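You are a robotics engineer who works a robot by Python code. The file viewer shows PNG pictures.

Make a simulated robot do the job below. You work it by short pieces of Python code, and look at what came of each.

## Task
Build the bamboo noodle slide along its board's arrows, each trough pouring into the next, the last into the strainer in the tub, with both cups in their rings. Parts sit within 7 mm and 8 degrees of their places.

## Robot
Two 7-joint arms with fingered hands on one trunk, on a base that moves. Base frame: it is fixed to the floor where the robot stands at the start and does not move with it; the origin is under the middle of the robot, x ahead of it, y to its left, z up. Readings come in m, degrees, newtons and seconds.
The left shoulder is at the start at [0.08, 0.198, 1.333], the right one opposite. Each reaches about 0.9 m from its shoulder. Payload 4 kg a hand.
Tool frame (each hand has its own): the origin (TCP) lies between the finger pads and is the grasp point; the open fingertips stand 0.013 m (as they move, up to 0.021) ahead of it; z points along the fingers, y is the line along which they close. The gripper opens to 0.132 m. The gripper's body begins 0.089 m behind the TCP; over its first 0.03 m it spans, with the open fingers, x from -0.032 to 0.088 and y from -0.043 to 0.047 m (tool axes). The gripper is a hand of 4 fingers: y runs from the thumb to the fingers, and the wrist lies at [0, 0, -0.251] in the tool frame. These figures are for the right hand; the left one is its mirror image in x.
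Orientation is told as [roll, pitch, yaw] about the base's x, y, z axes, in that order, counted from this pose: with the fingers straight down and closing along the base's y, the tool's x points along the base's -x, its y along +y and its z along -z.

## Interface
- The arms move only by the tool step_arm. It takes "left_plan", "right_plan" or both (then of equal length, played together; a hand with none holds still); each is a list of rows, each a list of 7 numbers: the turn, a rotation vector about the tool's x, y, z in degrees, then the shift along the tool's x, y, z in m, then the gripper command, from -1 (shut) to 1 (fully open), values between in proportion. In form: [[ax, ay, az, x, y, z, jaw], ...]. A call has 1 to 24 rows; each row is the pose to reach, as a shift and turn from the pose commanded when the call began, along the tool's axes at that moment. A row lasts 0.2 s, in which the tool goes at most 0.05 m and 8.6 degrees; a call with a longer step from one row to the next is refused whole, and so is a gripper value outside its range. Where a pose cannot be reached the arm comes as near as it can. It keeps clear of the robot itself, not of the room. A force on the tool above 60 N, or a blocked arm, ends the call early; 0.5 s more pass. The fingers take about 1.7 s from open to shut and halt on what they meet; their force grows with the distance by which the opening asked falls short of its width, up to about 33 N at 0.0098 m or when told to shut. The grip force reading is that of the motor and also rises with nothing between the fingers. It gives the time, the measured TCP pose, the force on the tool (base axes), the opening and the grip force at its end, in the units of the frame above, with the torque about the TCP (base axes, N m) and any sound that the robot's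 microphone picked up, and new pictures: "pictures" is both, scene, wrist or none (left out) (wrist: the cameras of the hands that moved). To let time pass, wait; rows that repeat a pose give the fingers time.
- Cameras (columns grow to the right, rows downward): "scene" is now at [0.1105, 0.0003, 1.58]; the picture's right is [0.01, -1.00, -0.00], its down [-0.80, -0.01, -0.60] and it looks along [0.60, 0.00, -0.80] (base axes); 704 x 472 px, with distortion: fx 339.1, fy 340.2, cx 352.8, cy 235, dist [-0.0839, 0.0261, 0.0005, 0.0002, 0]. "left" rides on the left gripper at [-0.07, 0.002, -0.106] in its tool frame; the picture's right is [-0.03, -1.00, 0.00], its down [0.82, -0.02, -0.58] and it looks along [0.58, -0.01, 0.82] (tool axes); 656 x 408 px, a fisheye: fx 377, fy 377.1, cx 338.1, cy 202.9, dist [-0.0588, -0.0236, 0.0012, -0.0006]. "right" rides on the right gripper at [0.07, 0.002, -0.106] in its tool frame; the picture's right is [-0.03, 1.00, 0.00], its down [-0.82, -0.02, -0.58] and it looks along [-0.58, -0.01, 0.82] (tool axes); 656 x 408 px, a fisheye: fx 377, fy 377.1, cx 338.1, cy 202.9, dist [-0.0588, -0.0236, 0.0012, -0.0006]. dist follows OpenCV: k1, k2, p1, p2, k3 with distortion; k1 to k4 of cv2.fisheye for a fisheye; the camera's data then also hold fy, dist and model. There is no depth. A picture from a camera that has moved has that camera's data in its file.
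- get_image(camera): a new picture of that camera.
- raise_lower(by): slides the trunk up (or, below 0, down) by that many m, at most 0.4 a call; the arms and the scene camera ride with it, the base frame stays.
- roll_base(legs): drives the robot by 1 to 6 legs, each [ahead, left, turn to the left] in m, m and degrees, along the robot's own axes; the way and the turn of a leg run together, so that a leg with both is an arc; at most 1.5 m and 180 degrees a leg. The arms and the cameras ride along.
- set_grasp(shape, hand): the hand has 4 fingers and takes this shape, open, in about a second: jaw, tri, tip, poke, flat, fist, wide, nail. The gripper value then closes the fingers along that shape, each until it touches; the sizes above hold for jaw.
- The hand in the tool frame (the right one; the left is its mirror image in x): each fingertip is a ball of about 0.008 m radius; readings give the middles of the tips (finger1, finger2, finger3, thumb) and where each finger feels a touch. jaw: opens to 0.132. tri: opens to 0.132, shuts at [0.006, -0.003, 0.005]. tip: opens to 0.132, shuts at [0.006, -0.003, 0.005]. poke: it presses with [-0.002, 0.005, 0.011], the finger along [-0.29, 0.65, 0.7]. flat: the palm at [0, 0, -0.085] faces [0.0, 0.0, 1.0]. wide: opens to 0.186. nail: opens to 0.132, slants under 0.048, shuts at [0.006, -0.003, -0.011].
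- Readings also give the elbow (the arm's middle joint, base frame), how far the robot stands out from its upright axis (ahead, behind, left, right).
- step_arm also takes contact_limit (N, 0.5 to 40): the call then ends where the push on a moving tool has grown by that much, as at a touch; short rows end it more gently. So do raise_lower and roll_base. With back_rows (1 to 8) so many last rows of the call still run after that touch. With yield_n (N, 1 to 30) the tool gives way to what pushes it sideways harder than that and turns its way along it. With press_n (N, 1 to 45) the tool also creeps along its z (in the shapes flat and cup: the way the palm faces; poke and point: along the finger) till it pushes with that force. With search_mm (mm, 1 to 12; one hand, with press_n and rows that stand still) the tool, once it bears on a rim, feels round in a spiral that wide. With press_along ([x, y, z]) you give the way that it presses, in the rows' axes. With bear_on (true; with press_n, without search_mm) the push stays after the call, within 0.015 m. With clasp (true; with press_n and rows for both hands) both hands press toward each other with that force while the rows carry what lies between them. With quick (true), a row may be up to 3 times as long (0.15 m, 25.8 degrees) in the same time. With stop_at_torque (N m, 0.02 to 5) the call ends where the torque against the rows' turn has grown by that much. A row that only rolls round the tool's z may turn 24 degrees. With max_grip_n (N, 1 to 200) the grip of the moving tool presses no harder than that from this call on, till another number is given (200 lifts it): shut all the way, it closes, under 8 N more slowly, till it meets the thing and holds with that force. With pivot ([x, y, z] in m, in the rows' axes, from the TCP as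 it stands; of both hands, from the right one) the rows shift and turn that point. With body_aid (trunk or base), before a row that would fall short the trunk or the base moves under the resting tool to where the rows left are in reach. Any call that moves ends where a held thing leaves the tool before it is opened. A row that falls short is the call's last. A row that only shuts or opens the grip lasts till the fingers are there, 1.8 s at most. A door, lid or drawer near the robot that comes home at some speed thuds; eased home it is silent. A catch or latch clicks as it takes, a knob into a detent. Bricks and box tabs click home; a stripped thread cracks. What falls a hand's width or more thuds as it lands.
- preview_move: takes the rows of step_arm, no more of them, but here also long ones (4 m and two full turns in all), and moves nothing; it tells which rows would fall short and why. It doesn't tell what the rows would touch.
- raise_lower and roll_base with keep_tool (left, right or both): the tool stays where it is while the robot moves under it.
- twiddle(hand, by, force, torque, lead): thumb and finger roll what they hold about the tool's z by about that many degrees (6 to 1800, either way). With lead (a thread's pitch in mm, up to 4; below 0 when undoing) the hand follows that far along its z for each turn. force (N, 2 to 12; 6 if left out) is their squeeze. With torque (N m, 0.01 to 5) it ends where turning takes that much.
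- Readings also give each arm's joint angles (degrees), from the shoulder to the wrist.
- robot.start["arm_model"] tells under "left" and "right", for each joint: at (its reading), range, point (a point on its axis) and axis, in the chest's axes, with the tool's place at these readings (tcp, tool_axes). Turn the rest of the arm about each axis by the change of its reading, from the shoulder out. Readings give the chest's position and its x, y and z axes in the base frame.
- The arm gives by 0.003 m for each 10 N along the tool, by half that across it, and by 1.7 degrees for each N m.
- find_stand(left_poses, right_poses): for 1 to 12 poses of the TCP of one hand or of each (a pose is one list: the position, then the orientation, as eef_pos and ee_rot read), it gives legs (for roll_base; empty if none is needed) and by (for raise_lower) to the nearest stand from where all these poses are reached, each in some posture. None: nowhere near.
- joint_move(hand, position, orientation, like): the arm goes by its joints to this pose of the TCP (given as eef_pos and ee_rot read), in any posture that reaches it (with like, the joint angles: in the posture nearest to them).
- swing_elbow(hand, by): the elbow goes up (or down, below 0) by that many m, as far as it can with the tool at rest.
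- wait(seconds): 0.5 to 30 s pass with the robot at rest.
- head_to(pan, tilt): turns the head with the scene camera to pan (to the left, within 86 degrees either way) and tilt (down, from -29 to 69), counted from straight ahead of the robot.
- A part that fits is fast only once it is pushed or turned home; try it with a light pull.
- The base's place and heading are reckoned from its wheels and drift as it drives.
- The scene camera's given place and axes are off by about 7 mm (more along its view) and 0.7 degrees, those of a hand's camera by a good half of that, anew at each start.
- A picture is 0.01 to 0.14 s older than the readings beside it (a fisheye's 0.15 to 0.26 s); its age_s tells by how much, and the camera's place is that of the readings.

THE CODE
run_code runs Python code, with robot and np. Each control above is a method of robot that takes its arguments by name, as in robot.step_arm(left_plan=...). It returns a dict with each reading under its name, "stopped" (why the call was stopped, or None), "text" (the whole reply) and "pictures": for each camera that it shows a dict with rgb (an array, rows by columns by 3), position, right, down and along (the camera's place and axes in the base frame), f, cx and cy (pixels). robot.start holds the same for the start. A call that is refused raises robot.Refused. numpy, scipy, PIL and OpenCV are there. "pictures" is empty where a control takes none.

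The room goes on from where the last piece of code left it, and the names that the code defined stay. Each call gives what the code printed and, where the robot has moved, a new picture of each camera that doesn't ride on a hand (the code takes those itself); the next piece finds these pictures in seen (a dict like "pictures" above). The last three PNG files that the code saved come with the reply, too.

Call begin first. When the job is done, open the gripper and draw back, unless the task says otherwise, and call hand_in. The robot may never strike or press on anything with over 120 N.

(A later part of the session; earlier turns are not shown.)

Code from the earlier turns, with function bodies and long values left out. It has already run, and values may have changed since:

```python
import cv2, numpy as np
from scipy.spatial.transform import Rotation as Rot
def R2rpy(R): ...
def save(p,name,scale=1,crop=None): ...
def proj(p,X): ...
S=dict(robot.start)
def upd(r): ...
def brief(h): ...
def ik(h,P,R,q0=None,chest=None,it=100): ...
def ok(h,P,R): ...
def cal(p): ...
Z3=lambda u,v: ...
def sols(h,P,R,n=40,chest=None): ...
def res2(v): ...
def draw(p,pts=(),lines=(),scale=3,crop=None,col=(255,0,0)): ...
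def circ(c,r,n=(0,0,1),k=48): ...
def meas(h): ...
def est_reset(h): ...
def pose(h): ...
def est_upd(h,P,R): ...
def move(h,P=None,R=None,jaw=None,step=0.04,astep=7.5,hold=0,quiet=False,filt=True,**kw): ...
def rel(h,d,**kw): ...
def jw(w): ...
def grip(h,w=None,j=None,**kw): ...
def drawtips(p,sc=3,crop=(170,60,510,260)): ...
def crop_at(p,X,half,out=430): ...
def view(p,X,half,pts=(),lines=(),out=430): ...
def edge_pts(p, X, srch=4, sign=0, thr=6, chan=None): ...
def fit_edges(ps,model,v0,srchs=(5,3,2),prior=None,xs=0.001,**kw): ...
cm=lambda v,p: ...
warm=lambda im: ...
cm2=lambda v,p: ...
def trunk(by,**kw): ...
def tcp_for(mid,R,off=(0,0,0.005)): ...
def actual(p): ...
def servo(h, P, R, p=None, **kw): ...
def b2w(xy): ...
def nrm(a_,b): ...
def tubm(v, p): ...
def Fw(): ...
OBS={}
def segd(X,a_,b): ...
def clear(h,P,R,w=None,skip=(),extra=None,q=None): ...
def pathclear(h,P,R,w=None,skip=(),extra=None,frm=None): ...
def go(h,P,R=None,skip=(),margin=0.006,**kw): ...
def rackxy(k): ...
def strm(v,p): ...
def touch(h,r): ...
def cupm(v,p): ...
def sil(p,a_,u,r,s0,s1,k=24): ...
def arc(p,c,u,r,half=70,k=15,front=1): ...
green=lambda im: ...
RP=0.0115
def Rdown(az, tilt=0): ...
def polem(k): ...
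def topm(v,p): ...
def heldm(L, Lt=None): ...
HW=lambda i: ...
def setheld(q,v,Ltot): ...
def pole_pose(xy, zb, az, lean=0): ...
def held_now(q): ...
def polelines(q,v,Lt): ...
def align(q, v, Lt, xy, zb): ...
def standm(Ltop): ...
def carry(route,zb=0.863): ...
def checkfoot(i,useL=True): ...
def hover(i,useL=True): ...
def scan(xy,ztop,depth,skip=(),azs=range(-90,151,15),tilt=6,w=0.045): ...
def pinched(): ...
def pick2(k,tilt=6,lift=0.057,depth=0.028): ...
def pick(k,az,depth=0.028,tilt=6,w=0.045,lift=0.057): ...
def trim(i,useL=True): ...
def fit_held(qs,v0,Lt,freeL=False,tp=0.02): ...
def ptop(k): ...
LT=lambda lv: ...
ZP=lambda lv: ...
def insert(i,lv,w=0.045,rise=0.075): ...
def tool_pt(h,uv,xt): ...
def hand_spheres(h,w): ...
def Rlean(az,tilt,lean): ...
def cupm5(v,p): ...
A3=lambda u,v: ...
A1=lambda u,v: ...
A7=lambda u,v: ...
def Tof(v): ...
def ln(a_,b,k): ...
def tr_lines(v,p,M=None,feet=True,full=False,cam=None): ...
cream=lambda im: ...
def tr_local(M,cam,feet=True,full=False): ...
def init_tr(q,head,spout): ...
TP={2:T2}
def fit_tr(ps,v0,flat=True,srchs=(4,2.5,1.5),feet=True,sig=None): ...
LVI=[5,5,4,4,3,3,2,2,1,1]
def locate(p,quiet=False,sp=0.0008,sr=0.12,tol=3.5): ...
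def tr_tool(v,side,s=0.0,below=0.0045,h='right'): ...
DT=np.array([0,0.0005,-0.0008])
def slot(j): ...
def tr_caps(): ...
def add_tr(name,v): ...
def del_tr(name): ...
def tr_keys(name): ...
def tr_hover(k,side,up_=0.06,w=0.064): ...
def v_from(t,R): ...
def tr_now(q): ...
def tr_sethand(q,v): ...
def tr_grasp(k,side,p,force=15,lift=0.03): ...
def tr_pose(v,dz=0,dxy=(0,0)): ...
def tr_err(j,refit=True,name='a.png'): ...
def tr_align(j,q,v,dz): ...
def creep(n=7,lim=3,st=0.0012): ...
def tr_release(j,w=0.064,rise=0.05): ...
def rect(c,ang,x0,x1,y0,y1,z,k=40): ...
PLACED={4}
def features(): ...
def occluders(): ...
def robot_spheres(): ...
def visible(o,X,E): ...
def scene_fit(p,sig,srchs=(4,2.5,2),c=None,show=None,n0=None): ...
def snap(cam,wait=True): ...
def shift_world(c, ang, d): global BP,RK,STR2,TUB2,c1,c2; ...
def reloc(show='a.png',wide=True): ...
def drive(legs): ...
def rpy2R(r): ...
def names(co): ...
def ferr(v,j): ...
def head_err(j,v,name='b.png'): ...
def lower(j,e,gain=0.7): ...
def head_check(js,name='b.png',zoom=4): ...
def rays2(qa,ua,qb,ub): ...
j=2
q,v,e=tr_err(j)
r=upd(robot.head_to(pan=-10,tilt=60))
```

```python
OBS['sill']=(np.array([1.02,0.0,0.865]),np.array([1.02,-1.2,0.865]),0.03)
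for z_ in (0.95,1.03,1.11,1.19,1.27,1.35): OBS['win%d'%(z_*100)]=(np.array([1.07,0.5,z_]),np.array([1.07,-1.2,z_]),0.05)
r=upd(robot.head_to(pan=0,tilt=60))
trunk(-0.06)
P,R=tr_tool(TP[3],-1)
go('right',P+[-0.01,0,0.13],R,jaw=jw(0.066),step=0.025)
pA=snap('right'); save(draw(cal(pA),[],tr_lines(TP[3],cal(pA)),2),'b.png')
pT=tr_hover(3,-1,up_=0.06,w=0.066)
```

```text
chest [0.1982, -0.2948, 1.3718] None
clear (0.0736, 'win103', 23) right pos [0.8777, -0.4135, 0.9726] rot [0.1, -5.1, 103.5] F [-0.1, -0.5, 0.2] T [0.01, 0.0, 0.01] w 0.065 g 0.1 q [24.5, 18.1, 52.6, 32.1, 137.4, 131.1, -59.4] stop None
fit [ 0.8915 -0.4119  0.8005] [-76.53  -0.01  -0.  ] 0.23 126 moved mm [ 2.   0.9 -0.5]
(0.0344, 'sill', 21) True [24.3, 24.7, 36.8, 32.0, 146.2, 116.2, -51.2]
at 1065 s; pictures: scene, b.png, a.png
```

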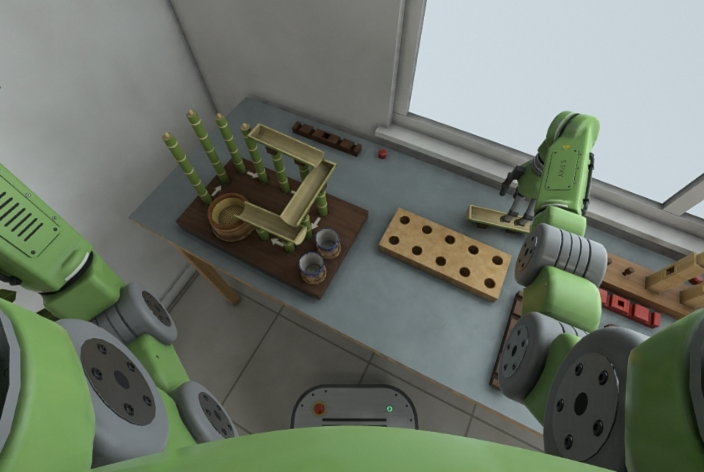

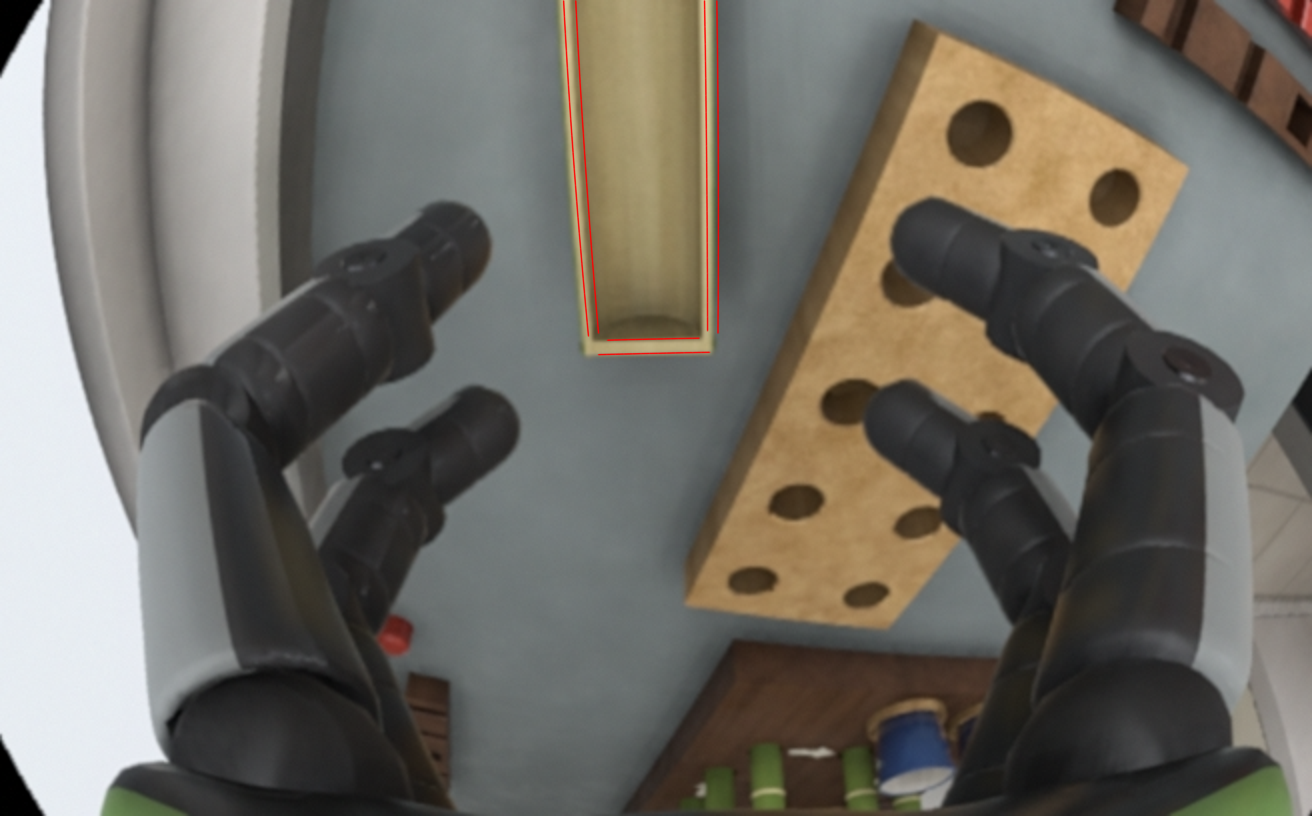

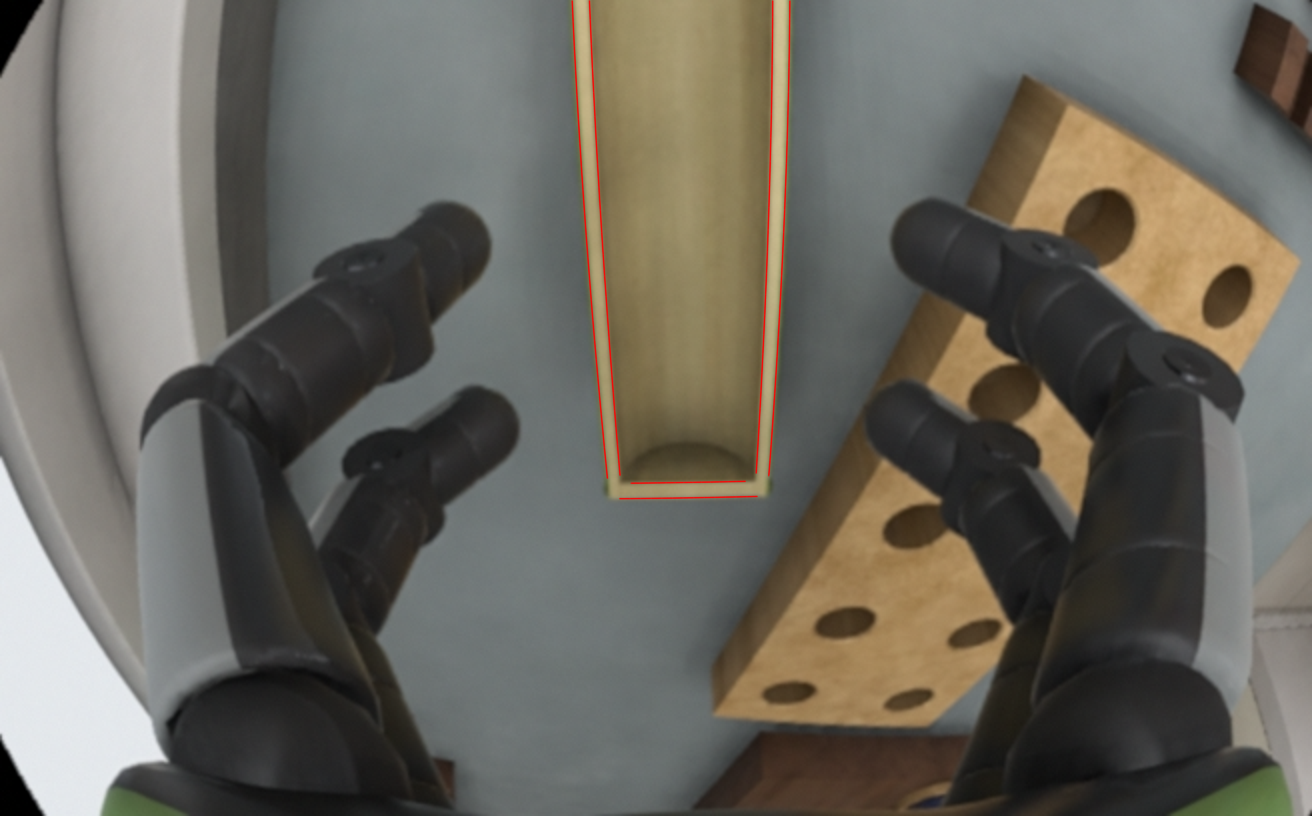

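```python
tr_grasp(3,-1,pT)
```

```text
close fit [ 0.8914 -0.4101  0.8018] [-76.61   0.    -0.01] 0.29 132 corr [-0.3  1.6 -0.7]
before [ 0.0039 -0.      0.0408] 0.8020649257215811
right_fingertips: [[0.0183, 0.0282, 0.0051], [-0.0178, 0.0275, 0.0053], [-0.0184, -0.028, 0.0054], [0.0193, -0.027, 0.0052]]
right_touch: [[0.0196, 0.0223, 0.0033], [-0.0183, 0.023, 0.0039], [-0.0199, -0.0225, 0.0039], [0.0188, -0.023, 0.0041]]
right pos [0.8895, -0.4109, 0.8416] rot [-0.1, -5.3, 103.5] F [0.7, -0.2, 0.6] T [0.03, -0.01, -0.02] w 0.0415 g 14.0 q [24.2, 29.1, 25.5, 30.3, 152.8, 103.5, -45.5] stop None
held [ 0.8885 -0.4137  0.8309] [-77.65   0.31  -0.76] 0.29 123 [0.0042 0.0014 0.0393] right pos [0.8894, -0.4099, 0.8706] rot [0.3, -5.0, 103.4] F [0.4, 0.3, -0.6] T [-0.01, -0.02, 0.01] w 0.0415 g 15.0 q [24.0, 26.8, 31.0, 31.5, 149.2, 110.4, -48.1] stop None
at 1073 s; pictures: scene, a.png
```

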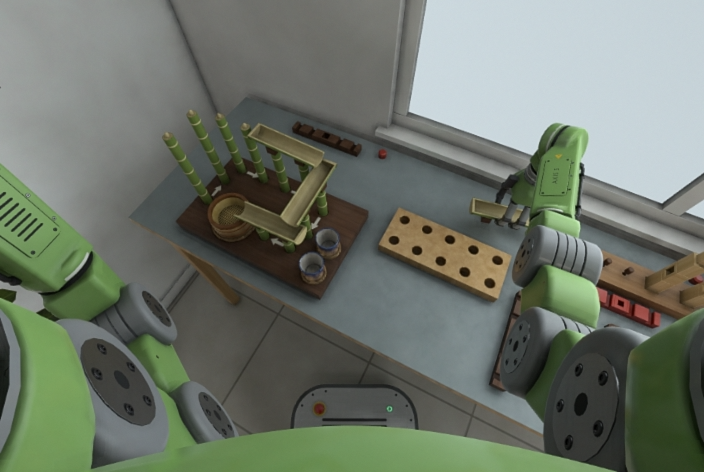

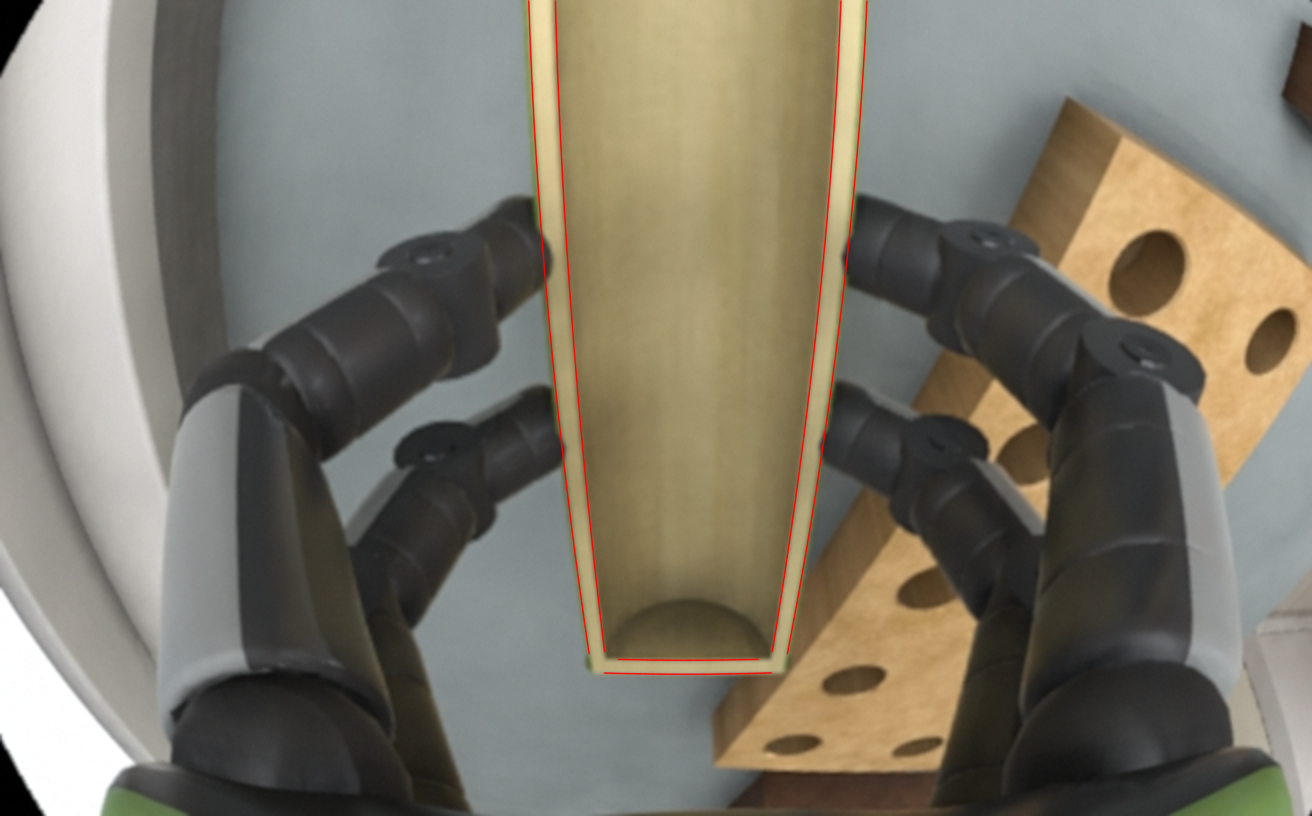

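```python
rel('right',[-0.01,0,0.10],step=0.02,quiet=True)
go('right',pose('right')[0]+[-0.06,0.03,0.06],step=0.02)
trunk(0.06)
def Rz(a_): return Rot.from_euler('z',a_,degrees=True).as_matrix()
def asif(base,P,R):
    b0=S['robot x, y, heading']; Q=Rz(b0[2]-base[2]); return Q@(np.array(P)-[base[0],base[1],0])+[b0[0],b0[1],0],Q@R
for base in ((0.196,0.10,0),(0.2,0.09,6),(0.2,0.07,10)):
    for dz in (0.05,0.0):
        P,R=asif(base,*tr_pose(slot(1),dz)); qq,ee=ik('right',P,R); print(base,dz,qq.round(0),round(ee,4),ok('right',P,R))
```

```text
clear (0.0767, 'win103', 23) right pos [0.8175, -0.3791, 1.0325] rot [0.2, -5.0, 103.3] F [0.3, 0.0, -0.2] T [-0.03, -0.01, 0.02] w 0.0417 g 15.3 q [20.0, 1.1, 75.1, 36.3, 124.5, 148.9, -67.2] stop None
chest [0.1981, -0.295, 1.4283] None
(0.196, 0.1, 0) 0.05 [-38.  42.  35.  35. 131. 139. -13.] 0.0001 True
(0.196, 0.1, 0) 0.0 [-38.  39.  31.  35. 137. 129.  -6.] 0.0 True
(0.2, 0.09, 6) 0.05 [-34.  35.  42.  37. 127. 143. -14.] 0.0001 True
(0.2, 0.09, 6) 0.0 [-34.  33.  37.  39. 134. 133.  -7.] 0.0001 True
(0.2, 0.07, 10) 0.05 [-32.  34.  42.  38. 127. 144. -13.] 0.0 True
(0.2, 0.07, 10) 0.0 [-32.  32.  38.  39. 134. 134.  -6.] 0.0 True
at 1077 s; pictures: scene
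```

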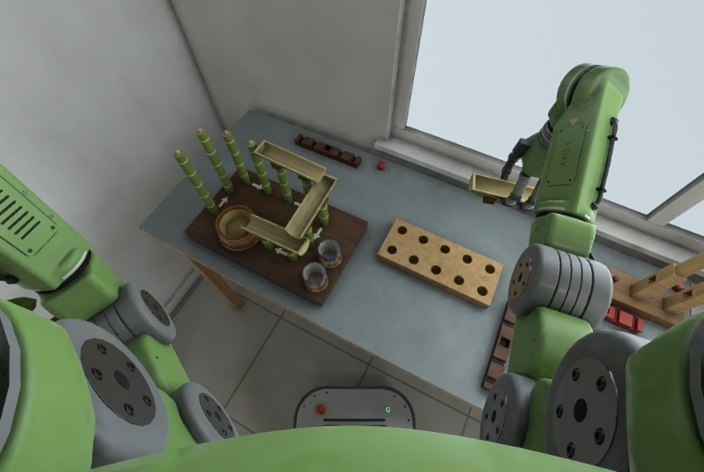

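```python
def drive_to(base,turn_first=True):
    b0=S['robot x, y, heading']; d=np.array([base[0]-b0[0],base[1]-b0[1],0]); t_=float(base[2]-b0[2])
    if turn_first: w=Rz(-base[2])@d; legs=[[0,0,t_],[float(w[0]),float(w[1]),0]]
    else: w=Rz(-b0[2])@d; legs=[[float(w[0]),float(w[1]),0],[0,0,t_]]
    drive(legs)
BS=(0.2,0.08,6)
P,R=tr_pose(slot(1),0.045); Pc,Rc=asif(BS,[0.76,-0.05,P[2]],R); print(Pc)
go('right',Pc,Rc,step=0.02)
drive_to(BS); reloc(); print(brief('right')); print(S['left_eef_pos'])
```

```text
[ 0.7653 -0.2381  1.1223]
clear (0.1382, 'win111', 23) right pos [0.7648, -0.2385, 1.1236] rot [-0.7, -5.0, 108.3] F [-0.4, -0.6, -0.8] T [-0.04, 0.01, -0.01] w 0.0416 g 15.3 q [1.6, -3.0, 84.2, 35.3, 119.9, 154.3, -57.8] stop None
base [0.2026, 0.0799, 6.1] None
drift mm [ 0.2 -2.2 -0.1] deg 0.18 (753, 0.31)
right pos [0.7564, -0.049, 1.1216] rot [-0.7, -5.0, 89.4] F [-1.0, 1.1, 0.0] T [-0.02, 0.0, -0.01] w 0.0416 g 14.7 q [1.6, -2.9, 83.9, 35.4, 120.0, 154.2, -57.7] stop None
[0.6035, 0.6593, 1.412]
at 1085 s; pictures: scene, a.png
```

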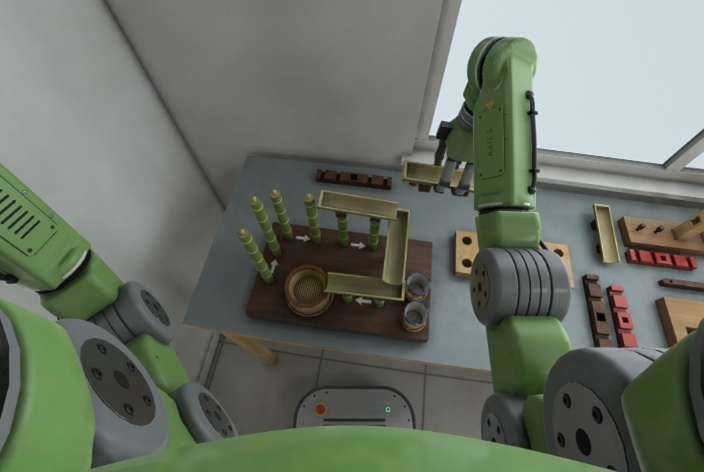

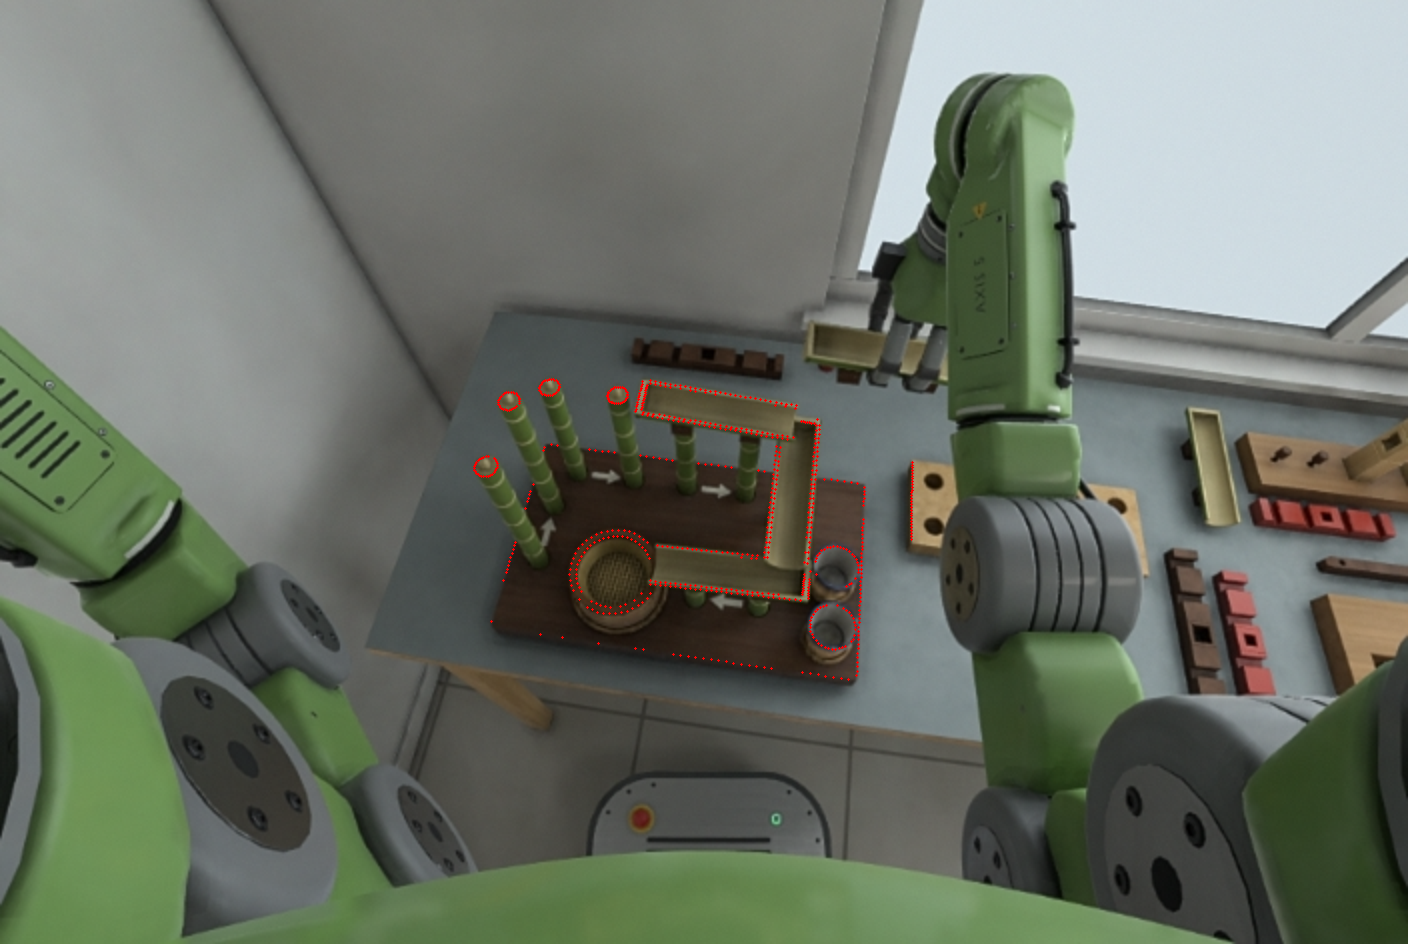

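```python
j=1; P,R=tr_pose(slot(j),0.045); go('right',P,R,step=0.02)
P,R=tr_pose(slot(j),0.03); go('right',P,R,step=0.006,skip=('P2','P3'))
q,v,e=tr_err(j); vv=head_err(j,v)
```

```text
clear (0.0262, 'P2', 204) right pos [0.7386, 0.2833, 1.1211] rot [-0.3, -4.6, 89.3] F [0.2, -0.9, -0.9] T [-0.03, 0.04, -0.01] w 0.0404 g 14.7 q [-34.3, 36.5, 41.5, 33.1, 131.4, 137.4, -9.7] stop None
clear (0.0244, 'P1', 71) right pos [0.7383, 0.2823, 1.1075] rot [-0.4, -4.6, 89.2] F [-0.3, 0.3, -1.6] T [0.0, 0.04, 0.0] w 0.0411 g 14.6 q [-34.3, 35.7, 40.0, 34.3, 132.7, 135.5, -8.5] stop None
foot err (along,across,up) mm [ 2.5  1.5 32. ] [ 2.5  1.4 31.5] roll 0.42 0.18 108 False F [0.5, 0.9, -0.1] [-0.02, -0.01, 0.02]
head: foot err [[5.3, -5.3, 42.5], [5.3, -4.1, 42.1]] 0.17 104 (291, 0.37)
at 1092 s; pictures: scene, a.png, b.png
```

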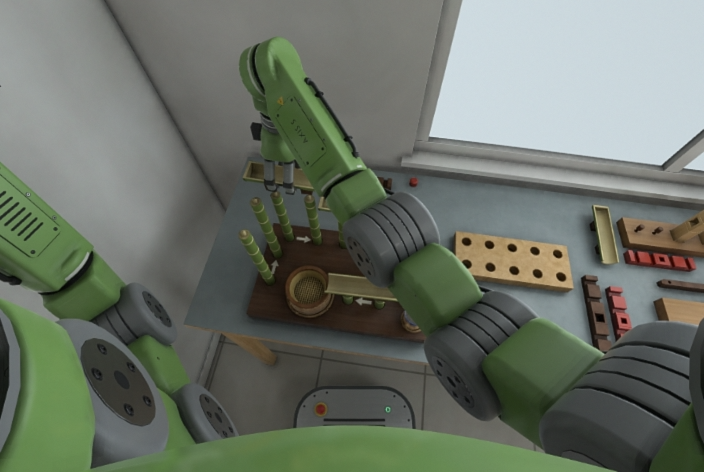

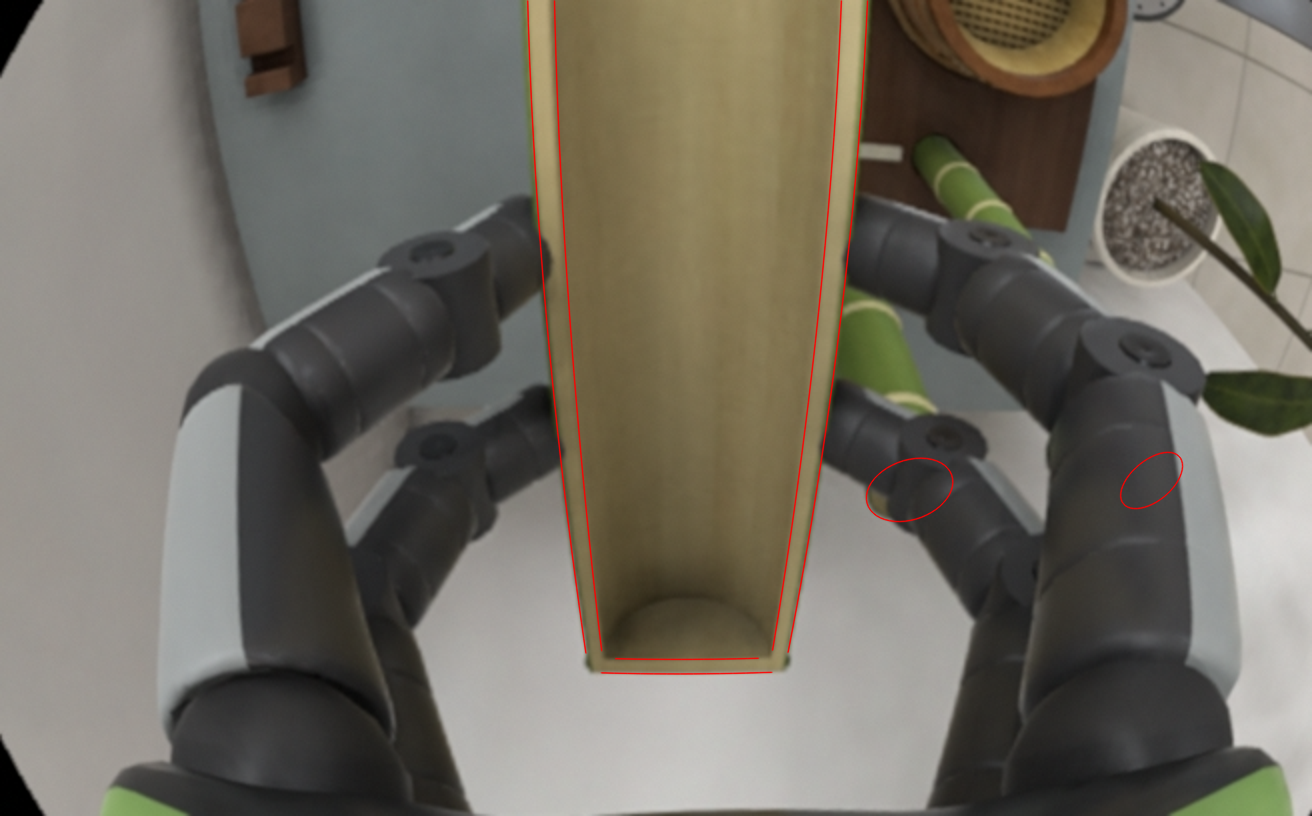

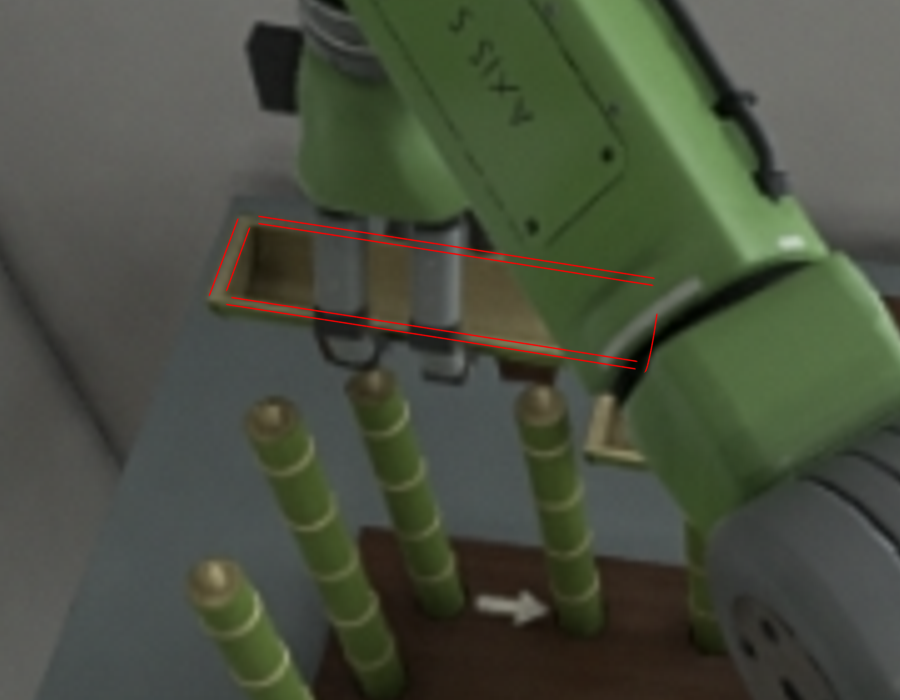

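```python
def head_err(j,v,name='b.png'):
    s=snap('scene'); qq,n,st=scene_fit(s,np.r_[np.radians([0.1,0.1,0.2]),0.002,0.002,0.001],srchs=(4,2.5,2))
    cam=Tof(v)[1].T@(qq['position']-v[:3]); sig=np.array([.01,.01,.00002,.005,.0003,.0003])
    vv,m,nn=fit_edges([qq],lambda v_,p:tr_lines(v_,p,cam=cam,feet=False),v,srchs=(2,1.5),xs=[.001]*3+[.01]*3,chan=cream,prior=lambda x:(x-v)/sig)
    print('head: foot err',(ferr(vv,j)*1000).round(1).tolist(),round(m,2),nn,st)
    L=tr_lines(vv,qq,feet=True)+[circ([*(HW(i)+DT[:2]),ZP(LVI[i])+DT[2]],RP) for i in range(10) if i//2 not in PLACED]
    im=draw(qq,[],L,7); u=(proj(qq,np.array([v[:3]]))[0]*7).astype(int)
    save(np.ascontiguousarray(im[max(0,u[1]-350):u[1]+450,max(0,u[0]-500):u[0]+500]),name); return vv
tr_sethand(q,v); tr_align(j,q,v,0.021); q,v,e=tr_err(j); vv=head_err(j,v)
```

```text
foot err (along,across,up) mm [ 0.3 -0.  21.7] [ 0.3 -0.2 21.3] roll -0.05 0.23 108 False F [0.0, -0.1, -0.6] [0.0, 0.0, 0.03]
head: foot err [[-2.9, 0.5, 21.7], [-2.9, 0.5, 21.3]] 0.31 105 (296, 0.38)
at 1094 s; pictures: scene, a.png, b.png
```

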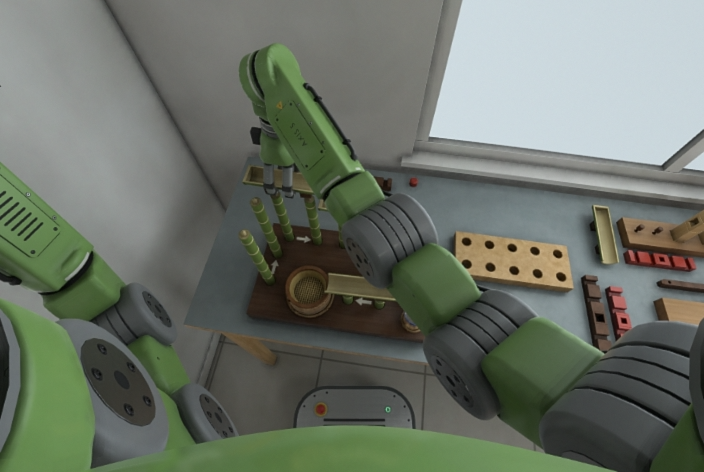

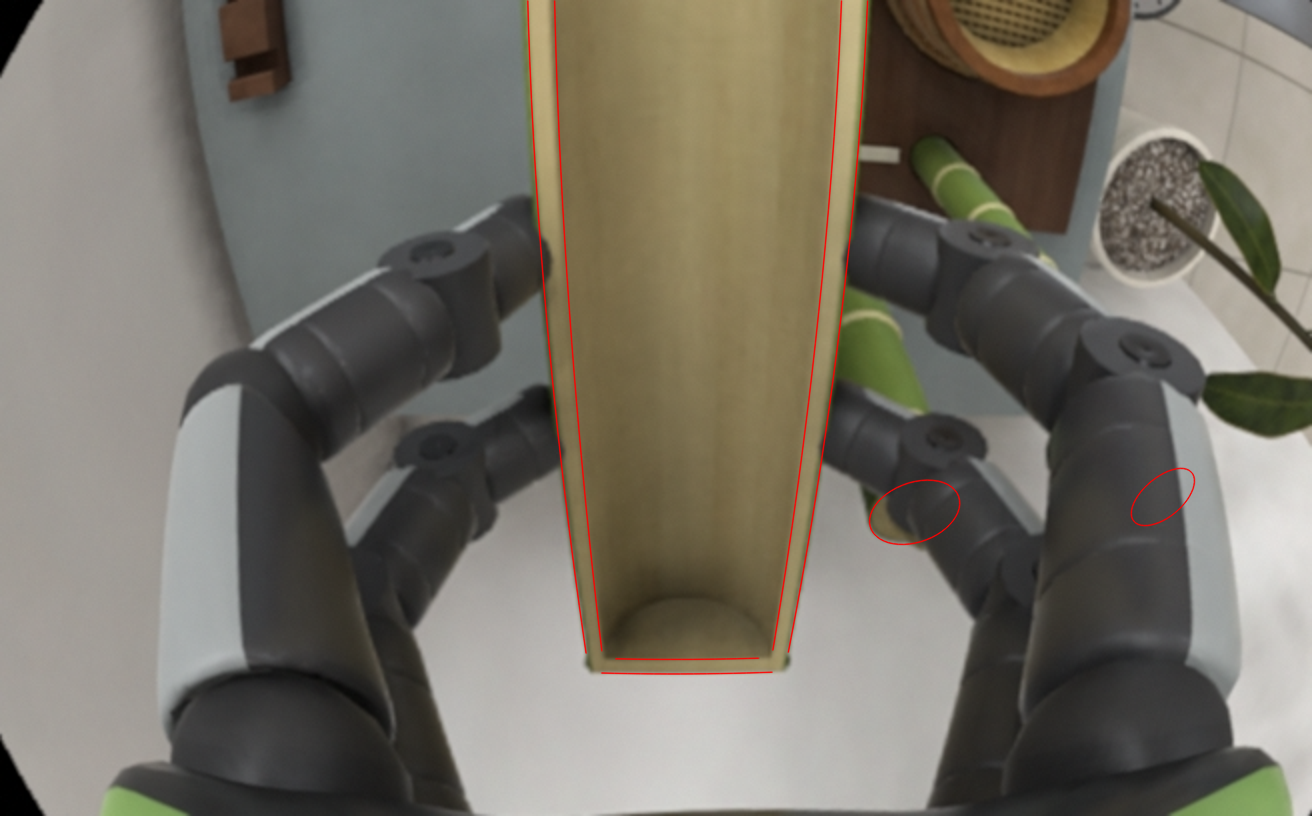

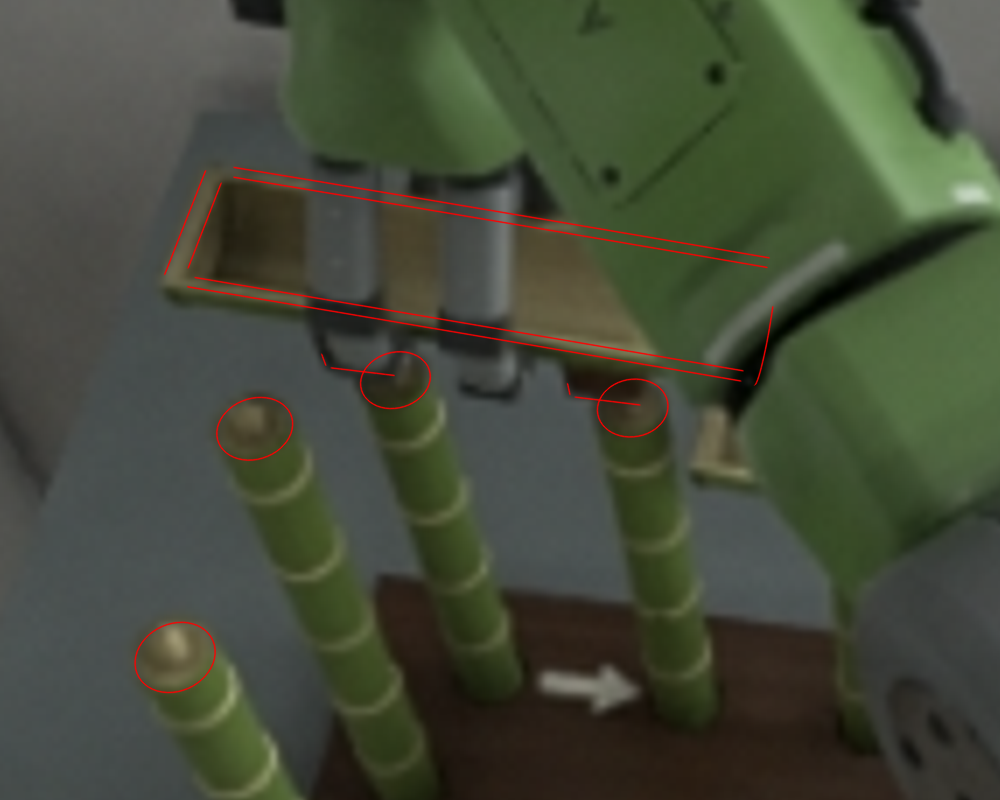

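```python
e2=np.array(e)+[-0.0009,0.0003,0]
r=lower(j,e2,1.0)
if not r['stopped']: print(creep(n=6))
q,v,e=tr_err(j)
```

```text
right pos [0.7355, 0.2847, 1.0784] rot [0.2, -4.5, 89.2] F [-0.2, 0.3, -0.7] T [-0.02, -0.04, 0.01] w 0.041 g 14.7 q [-34.5, 35.5, 35.7, 35.8, 135.9, 131.0, -5.3] stop None
height now mm 2.8
1.0777 [-0.4, 0.4, -0.7] [0.01, -0.01, 0.02]
1.077 [-0.1, -0.1, 1.6] [0.03, -0.01, 0.0]
1.0766 [1.2, -0.3, 4.7] [0.05, 0.0, -0.01]
True
foot err (along,across,up) mm [ 0.4 -0.7  1.2] [ 0.4 -0.5  0.9] roll 0.12 0.23 101 False F [-0.2, -0.3, 2.9] [0.03, 0.01, 0.0]
at 1100 s; pictures: scene, a.png
```

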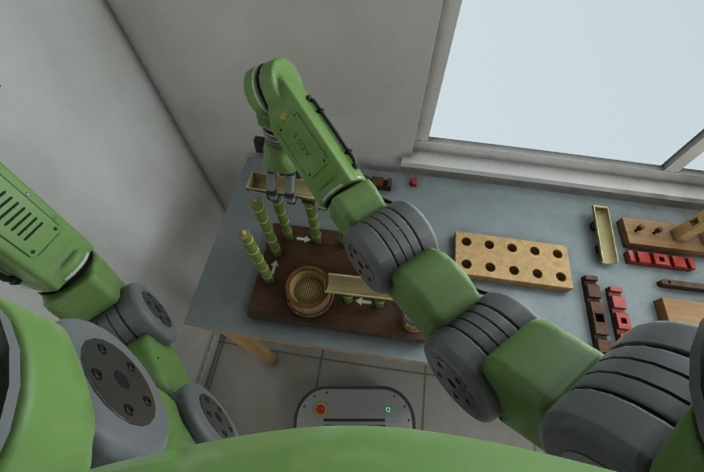

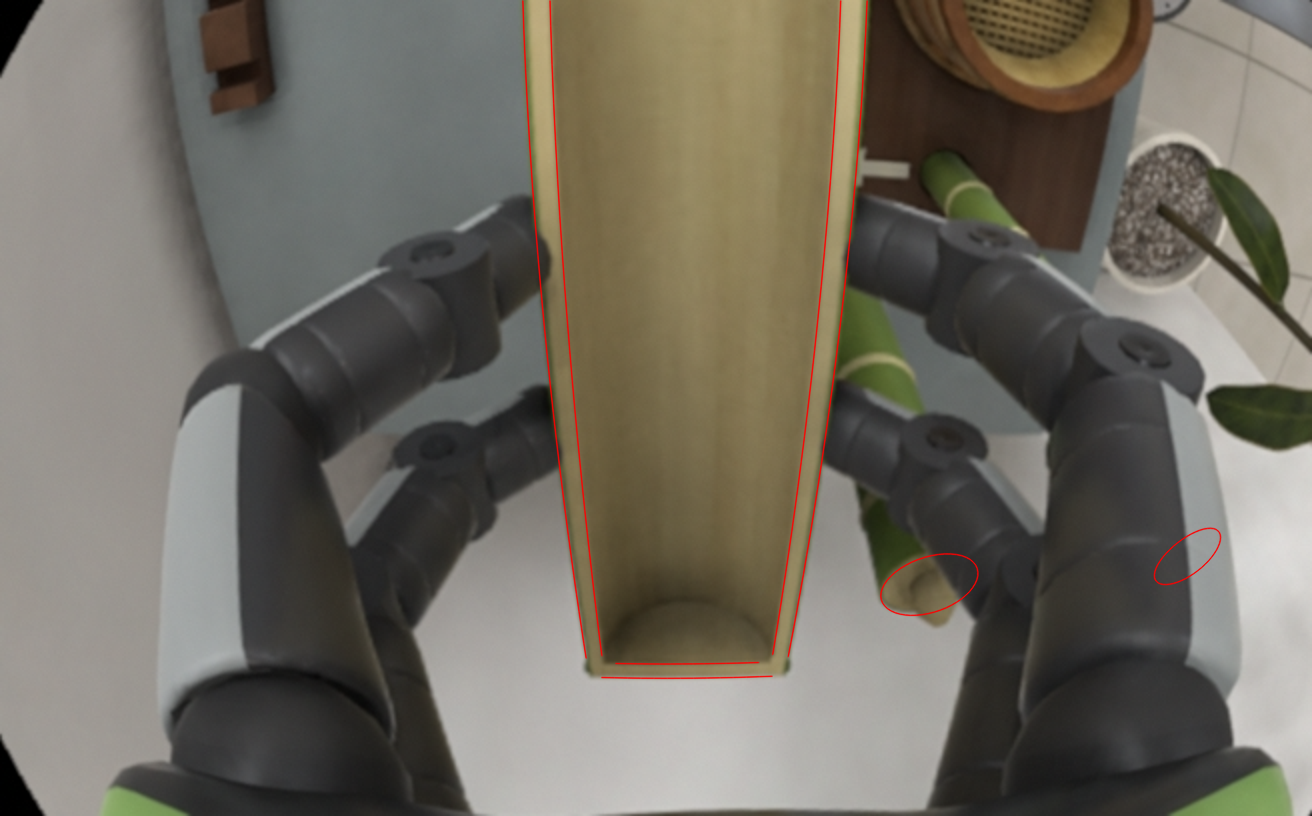

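```python
tr_release(1,rise=0.045); PLACED.add(1)
go('right',[0.756,-0.05,1.12],Rdown(70,0),step=0.025)
head_check([1,2,3,4])
for base in ((0.2,0.08,6),(0.2,0.1,0),(0.2,0.05,6)):
  for sd in (-1,1):
    for dz in (0.035,0.0):
        P,R=tr_tool(slot(0),sd); P,R=asif(base,P+[0,0,dz],R); qq,ee=ik('right',P,R); print(base,sd,dz,R2rpy(R).round(0),qq.round(0),round(ee,4))
```

```text
released [-0.7 -1.8  0.7] [-0.05  0.95  0.1 ] 0.23 109
clear (0.03, 'P1', 9) right pos [0.7534, -0.0483, 1.1204] rot [0.1, -0.1, 69.8] F [0.0, -0.3, 0.4] T [0.02, 0.02, 0.0] w 0.0632 g 0.0 q [-1.3, -3.4, 88.4, 28.3, 119.0, 149.0, -33.3] stop None
slot 1 [[-0.5, 2.6, -0.1], [-0.5, 2.7, -0.0]] 0.13 144
slot 2 [[-0.8, 1.5, 0.9], [-0.8, 2.2, 1.0]] 0.23 130
slot 3 [[0.6, 0.0, 0.1], [0.6, 0.5, 0.1]] 0.14 114
slot 4 [[-0.3, -3.1, -0.4], [-0.3, -3.5, -0.6]] 0.12 114
(0.2, 0.08, 6) -1 0.035 [  0.  -5. 178.] [-45.  43.  56.   4. 133. 135. -87.] 0.0001
(0.2, 0.08, 6) -1 0.0 [  0.  -5. 178.] [-45.  41.  54.   6. 137. 130. -83.] 0.0001
(0.2, 0.08, 6) 1 0.035 [-0.  5. -2.] [-45.  44.  36.  35. 113. 161.  73.] 0.0
(0.2, 0.08, 6) 1 0.0 [-0.  5. -2.] [-45.  44.  26.  44. 116. 158.  76.] 0.0
(0.2, 0.1, 0) -1 0.035 [   0.   -5. -176.] [-49.  45.  53.   6. 133. 136. -89.] 0.0
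(0.2, 0.1, 0) -1 0.0 [   0.   -5. -176.] [-49.  43.  51.   6. 137. 130. -85.] 0.0
(0.2, 0.1, 0) 1 0.035 [-0.  5.  4.] [-49.  46.  34.  35. 114. 160.  72.] 0.0
(0.2, 0.1, 0) 1 0.0 [-0.  5.  4.] [-49.  46.  23.  44. 117. 157.  75.] 0.0001
(0.2, 0.05, 6) -1 0.035 [  0.  -5. 178.] [-47.  53.  43.   5. 136. 131. -82.] 0.0001
(0.2, 0.05, 6) -1 0.0 [  0.  -5. 178.] [-47.  51.  41.   7. 140. 126. -79.] 0.0
(0.2, 0.05, 6) 1 0.035 [-0.  5. -2.] [-47.  55.  18.  40. 117. 156.  79.] 0.0
(0.2, 0.05, 6) 1 0.0 [-0.  5. -2.] [-47.  56.   8.  47. 122. 151.  84.] 0.0
at 1107 s; pictures: scene, b.png
```

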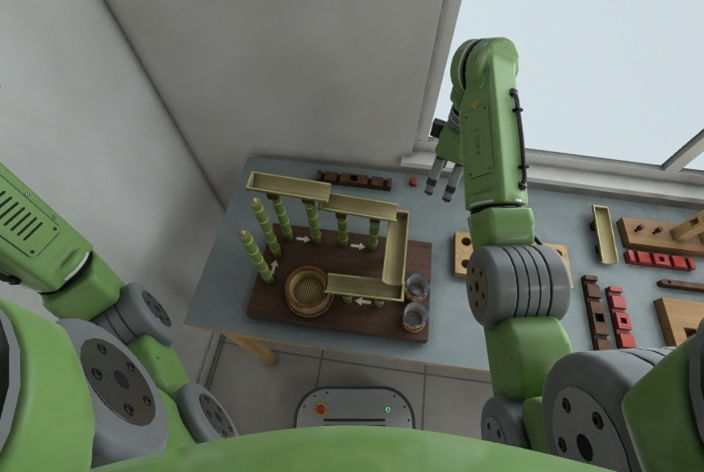

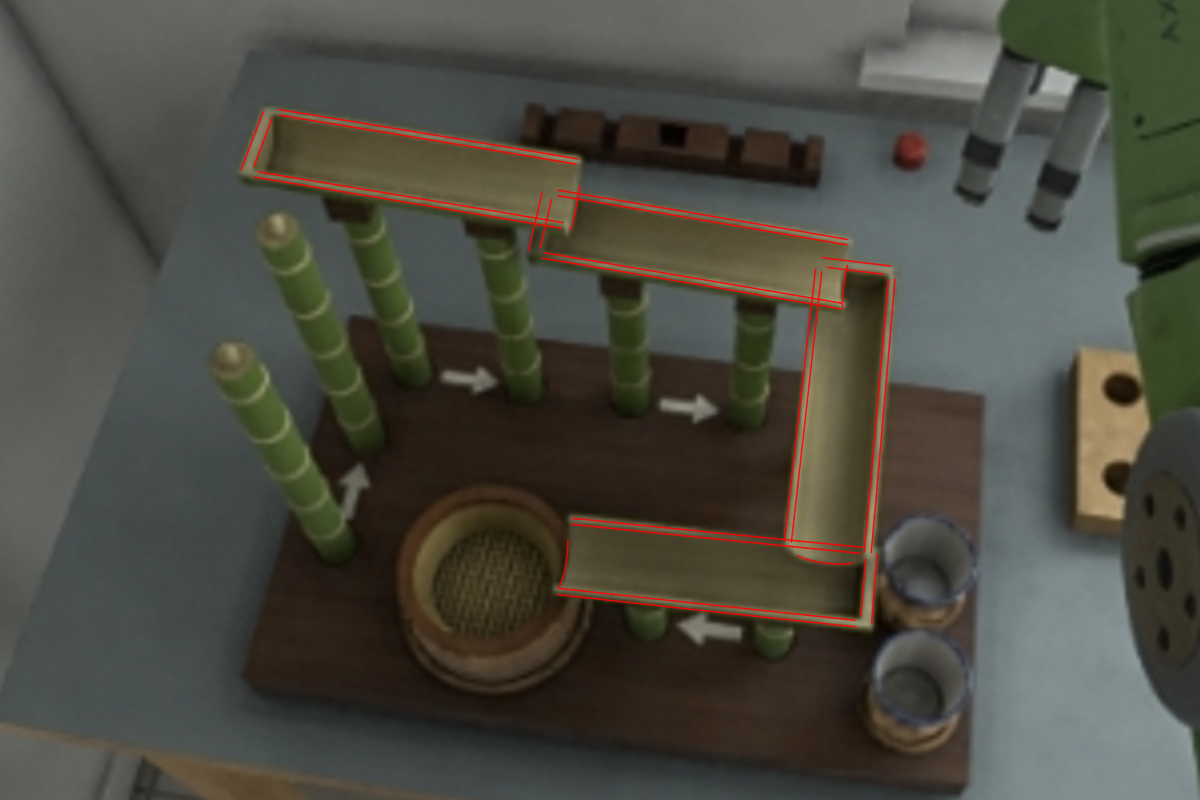

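```python
drive_to((0.196,-0.30,25),turn_first=False); reloc(show=None); print(brief('right'))
P,R=tr_tool(TP[4],-1)
go('right',[0.83,-0.48,1.08],R,step=0.025,astep=6)
trunk(-0.06)
go('right',P+[-0.01,0,0.13],R,jaw=jw(0.066),step=0.025)
pA=snap('right'); save(draw(cal(pA),[],tr_lines(TP[4],cal(pA)),2),'b.png')
```

```text
base [0.1948, -0.3034, 24.9] None
drift mm [-3.2  5.9  2.5] deg 0.15 (807, 0.51)
right pos [0.7599, -0.2427, 1.1224] rot [0.0, 0.0, 88.9] F [-0.9, -0.1, 0.4] T [0.03, -0.05, 0.03] w 0.0632 g 0.0 q [-1.3, -3.3, 88.4, 28.1, 118.9, 149.0, -33.4] stop None
clear (0.1577, 'win135', 44) right pos [0.8289, -0.4797, 1.0817] rot [0.1, -5.1, -1.3] F [-0.6, 0.1, 0.3] T [0.02, 0.02, -0.02] w 0.0632 g 0.1 q [29.5, 1.3, 62.1, 54.6, 120.4, 147.8, 27.1] stop None
chest [0.1951, -0.2998, 1.3756] None
clear (0.1191, 'T4_0', 27) right pos [0.8443, -0.5815, 0.9737] rot [0.1, -5.1, -1.3] F [-0.1, -0.5, -0.1] T [0.02, -0.02, -0.02] w 0.0655 g 0.1 q [41.1, 10.1, 48.1, 52.3, 132.1, 133.6, 26.3] stop None
at 1120 s; pictures: scene, b.png
```

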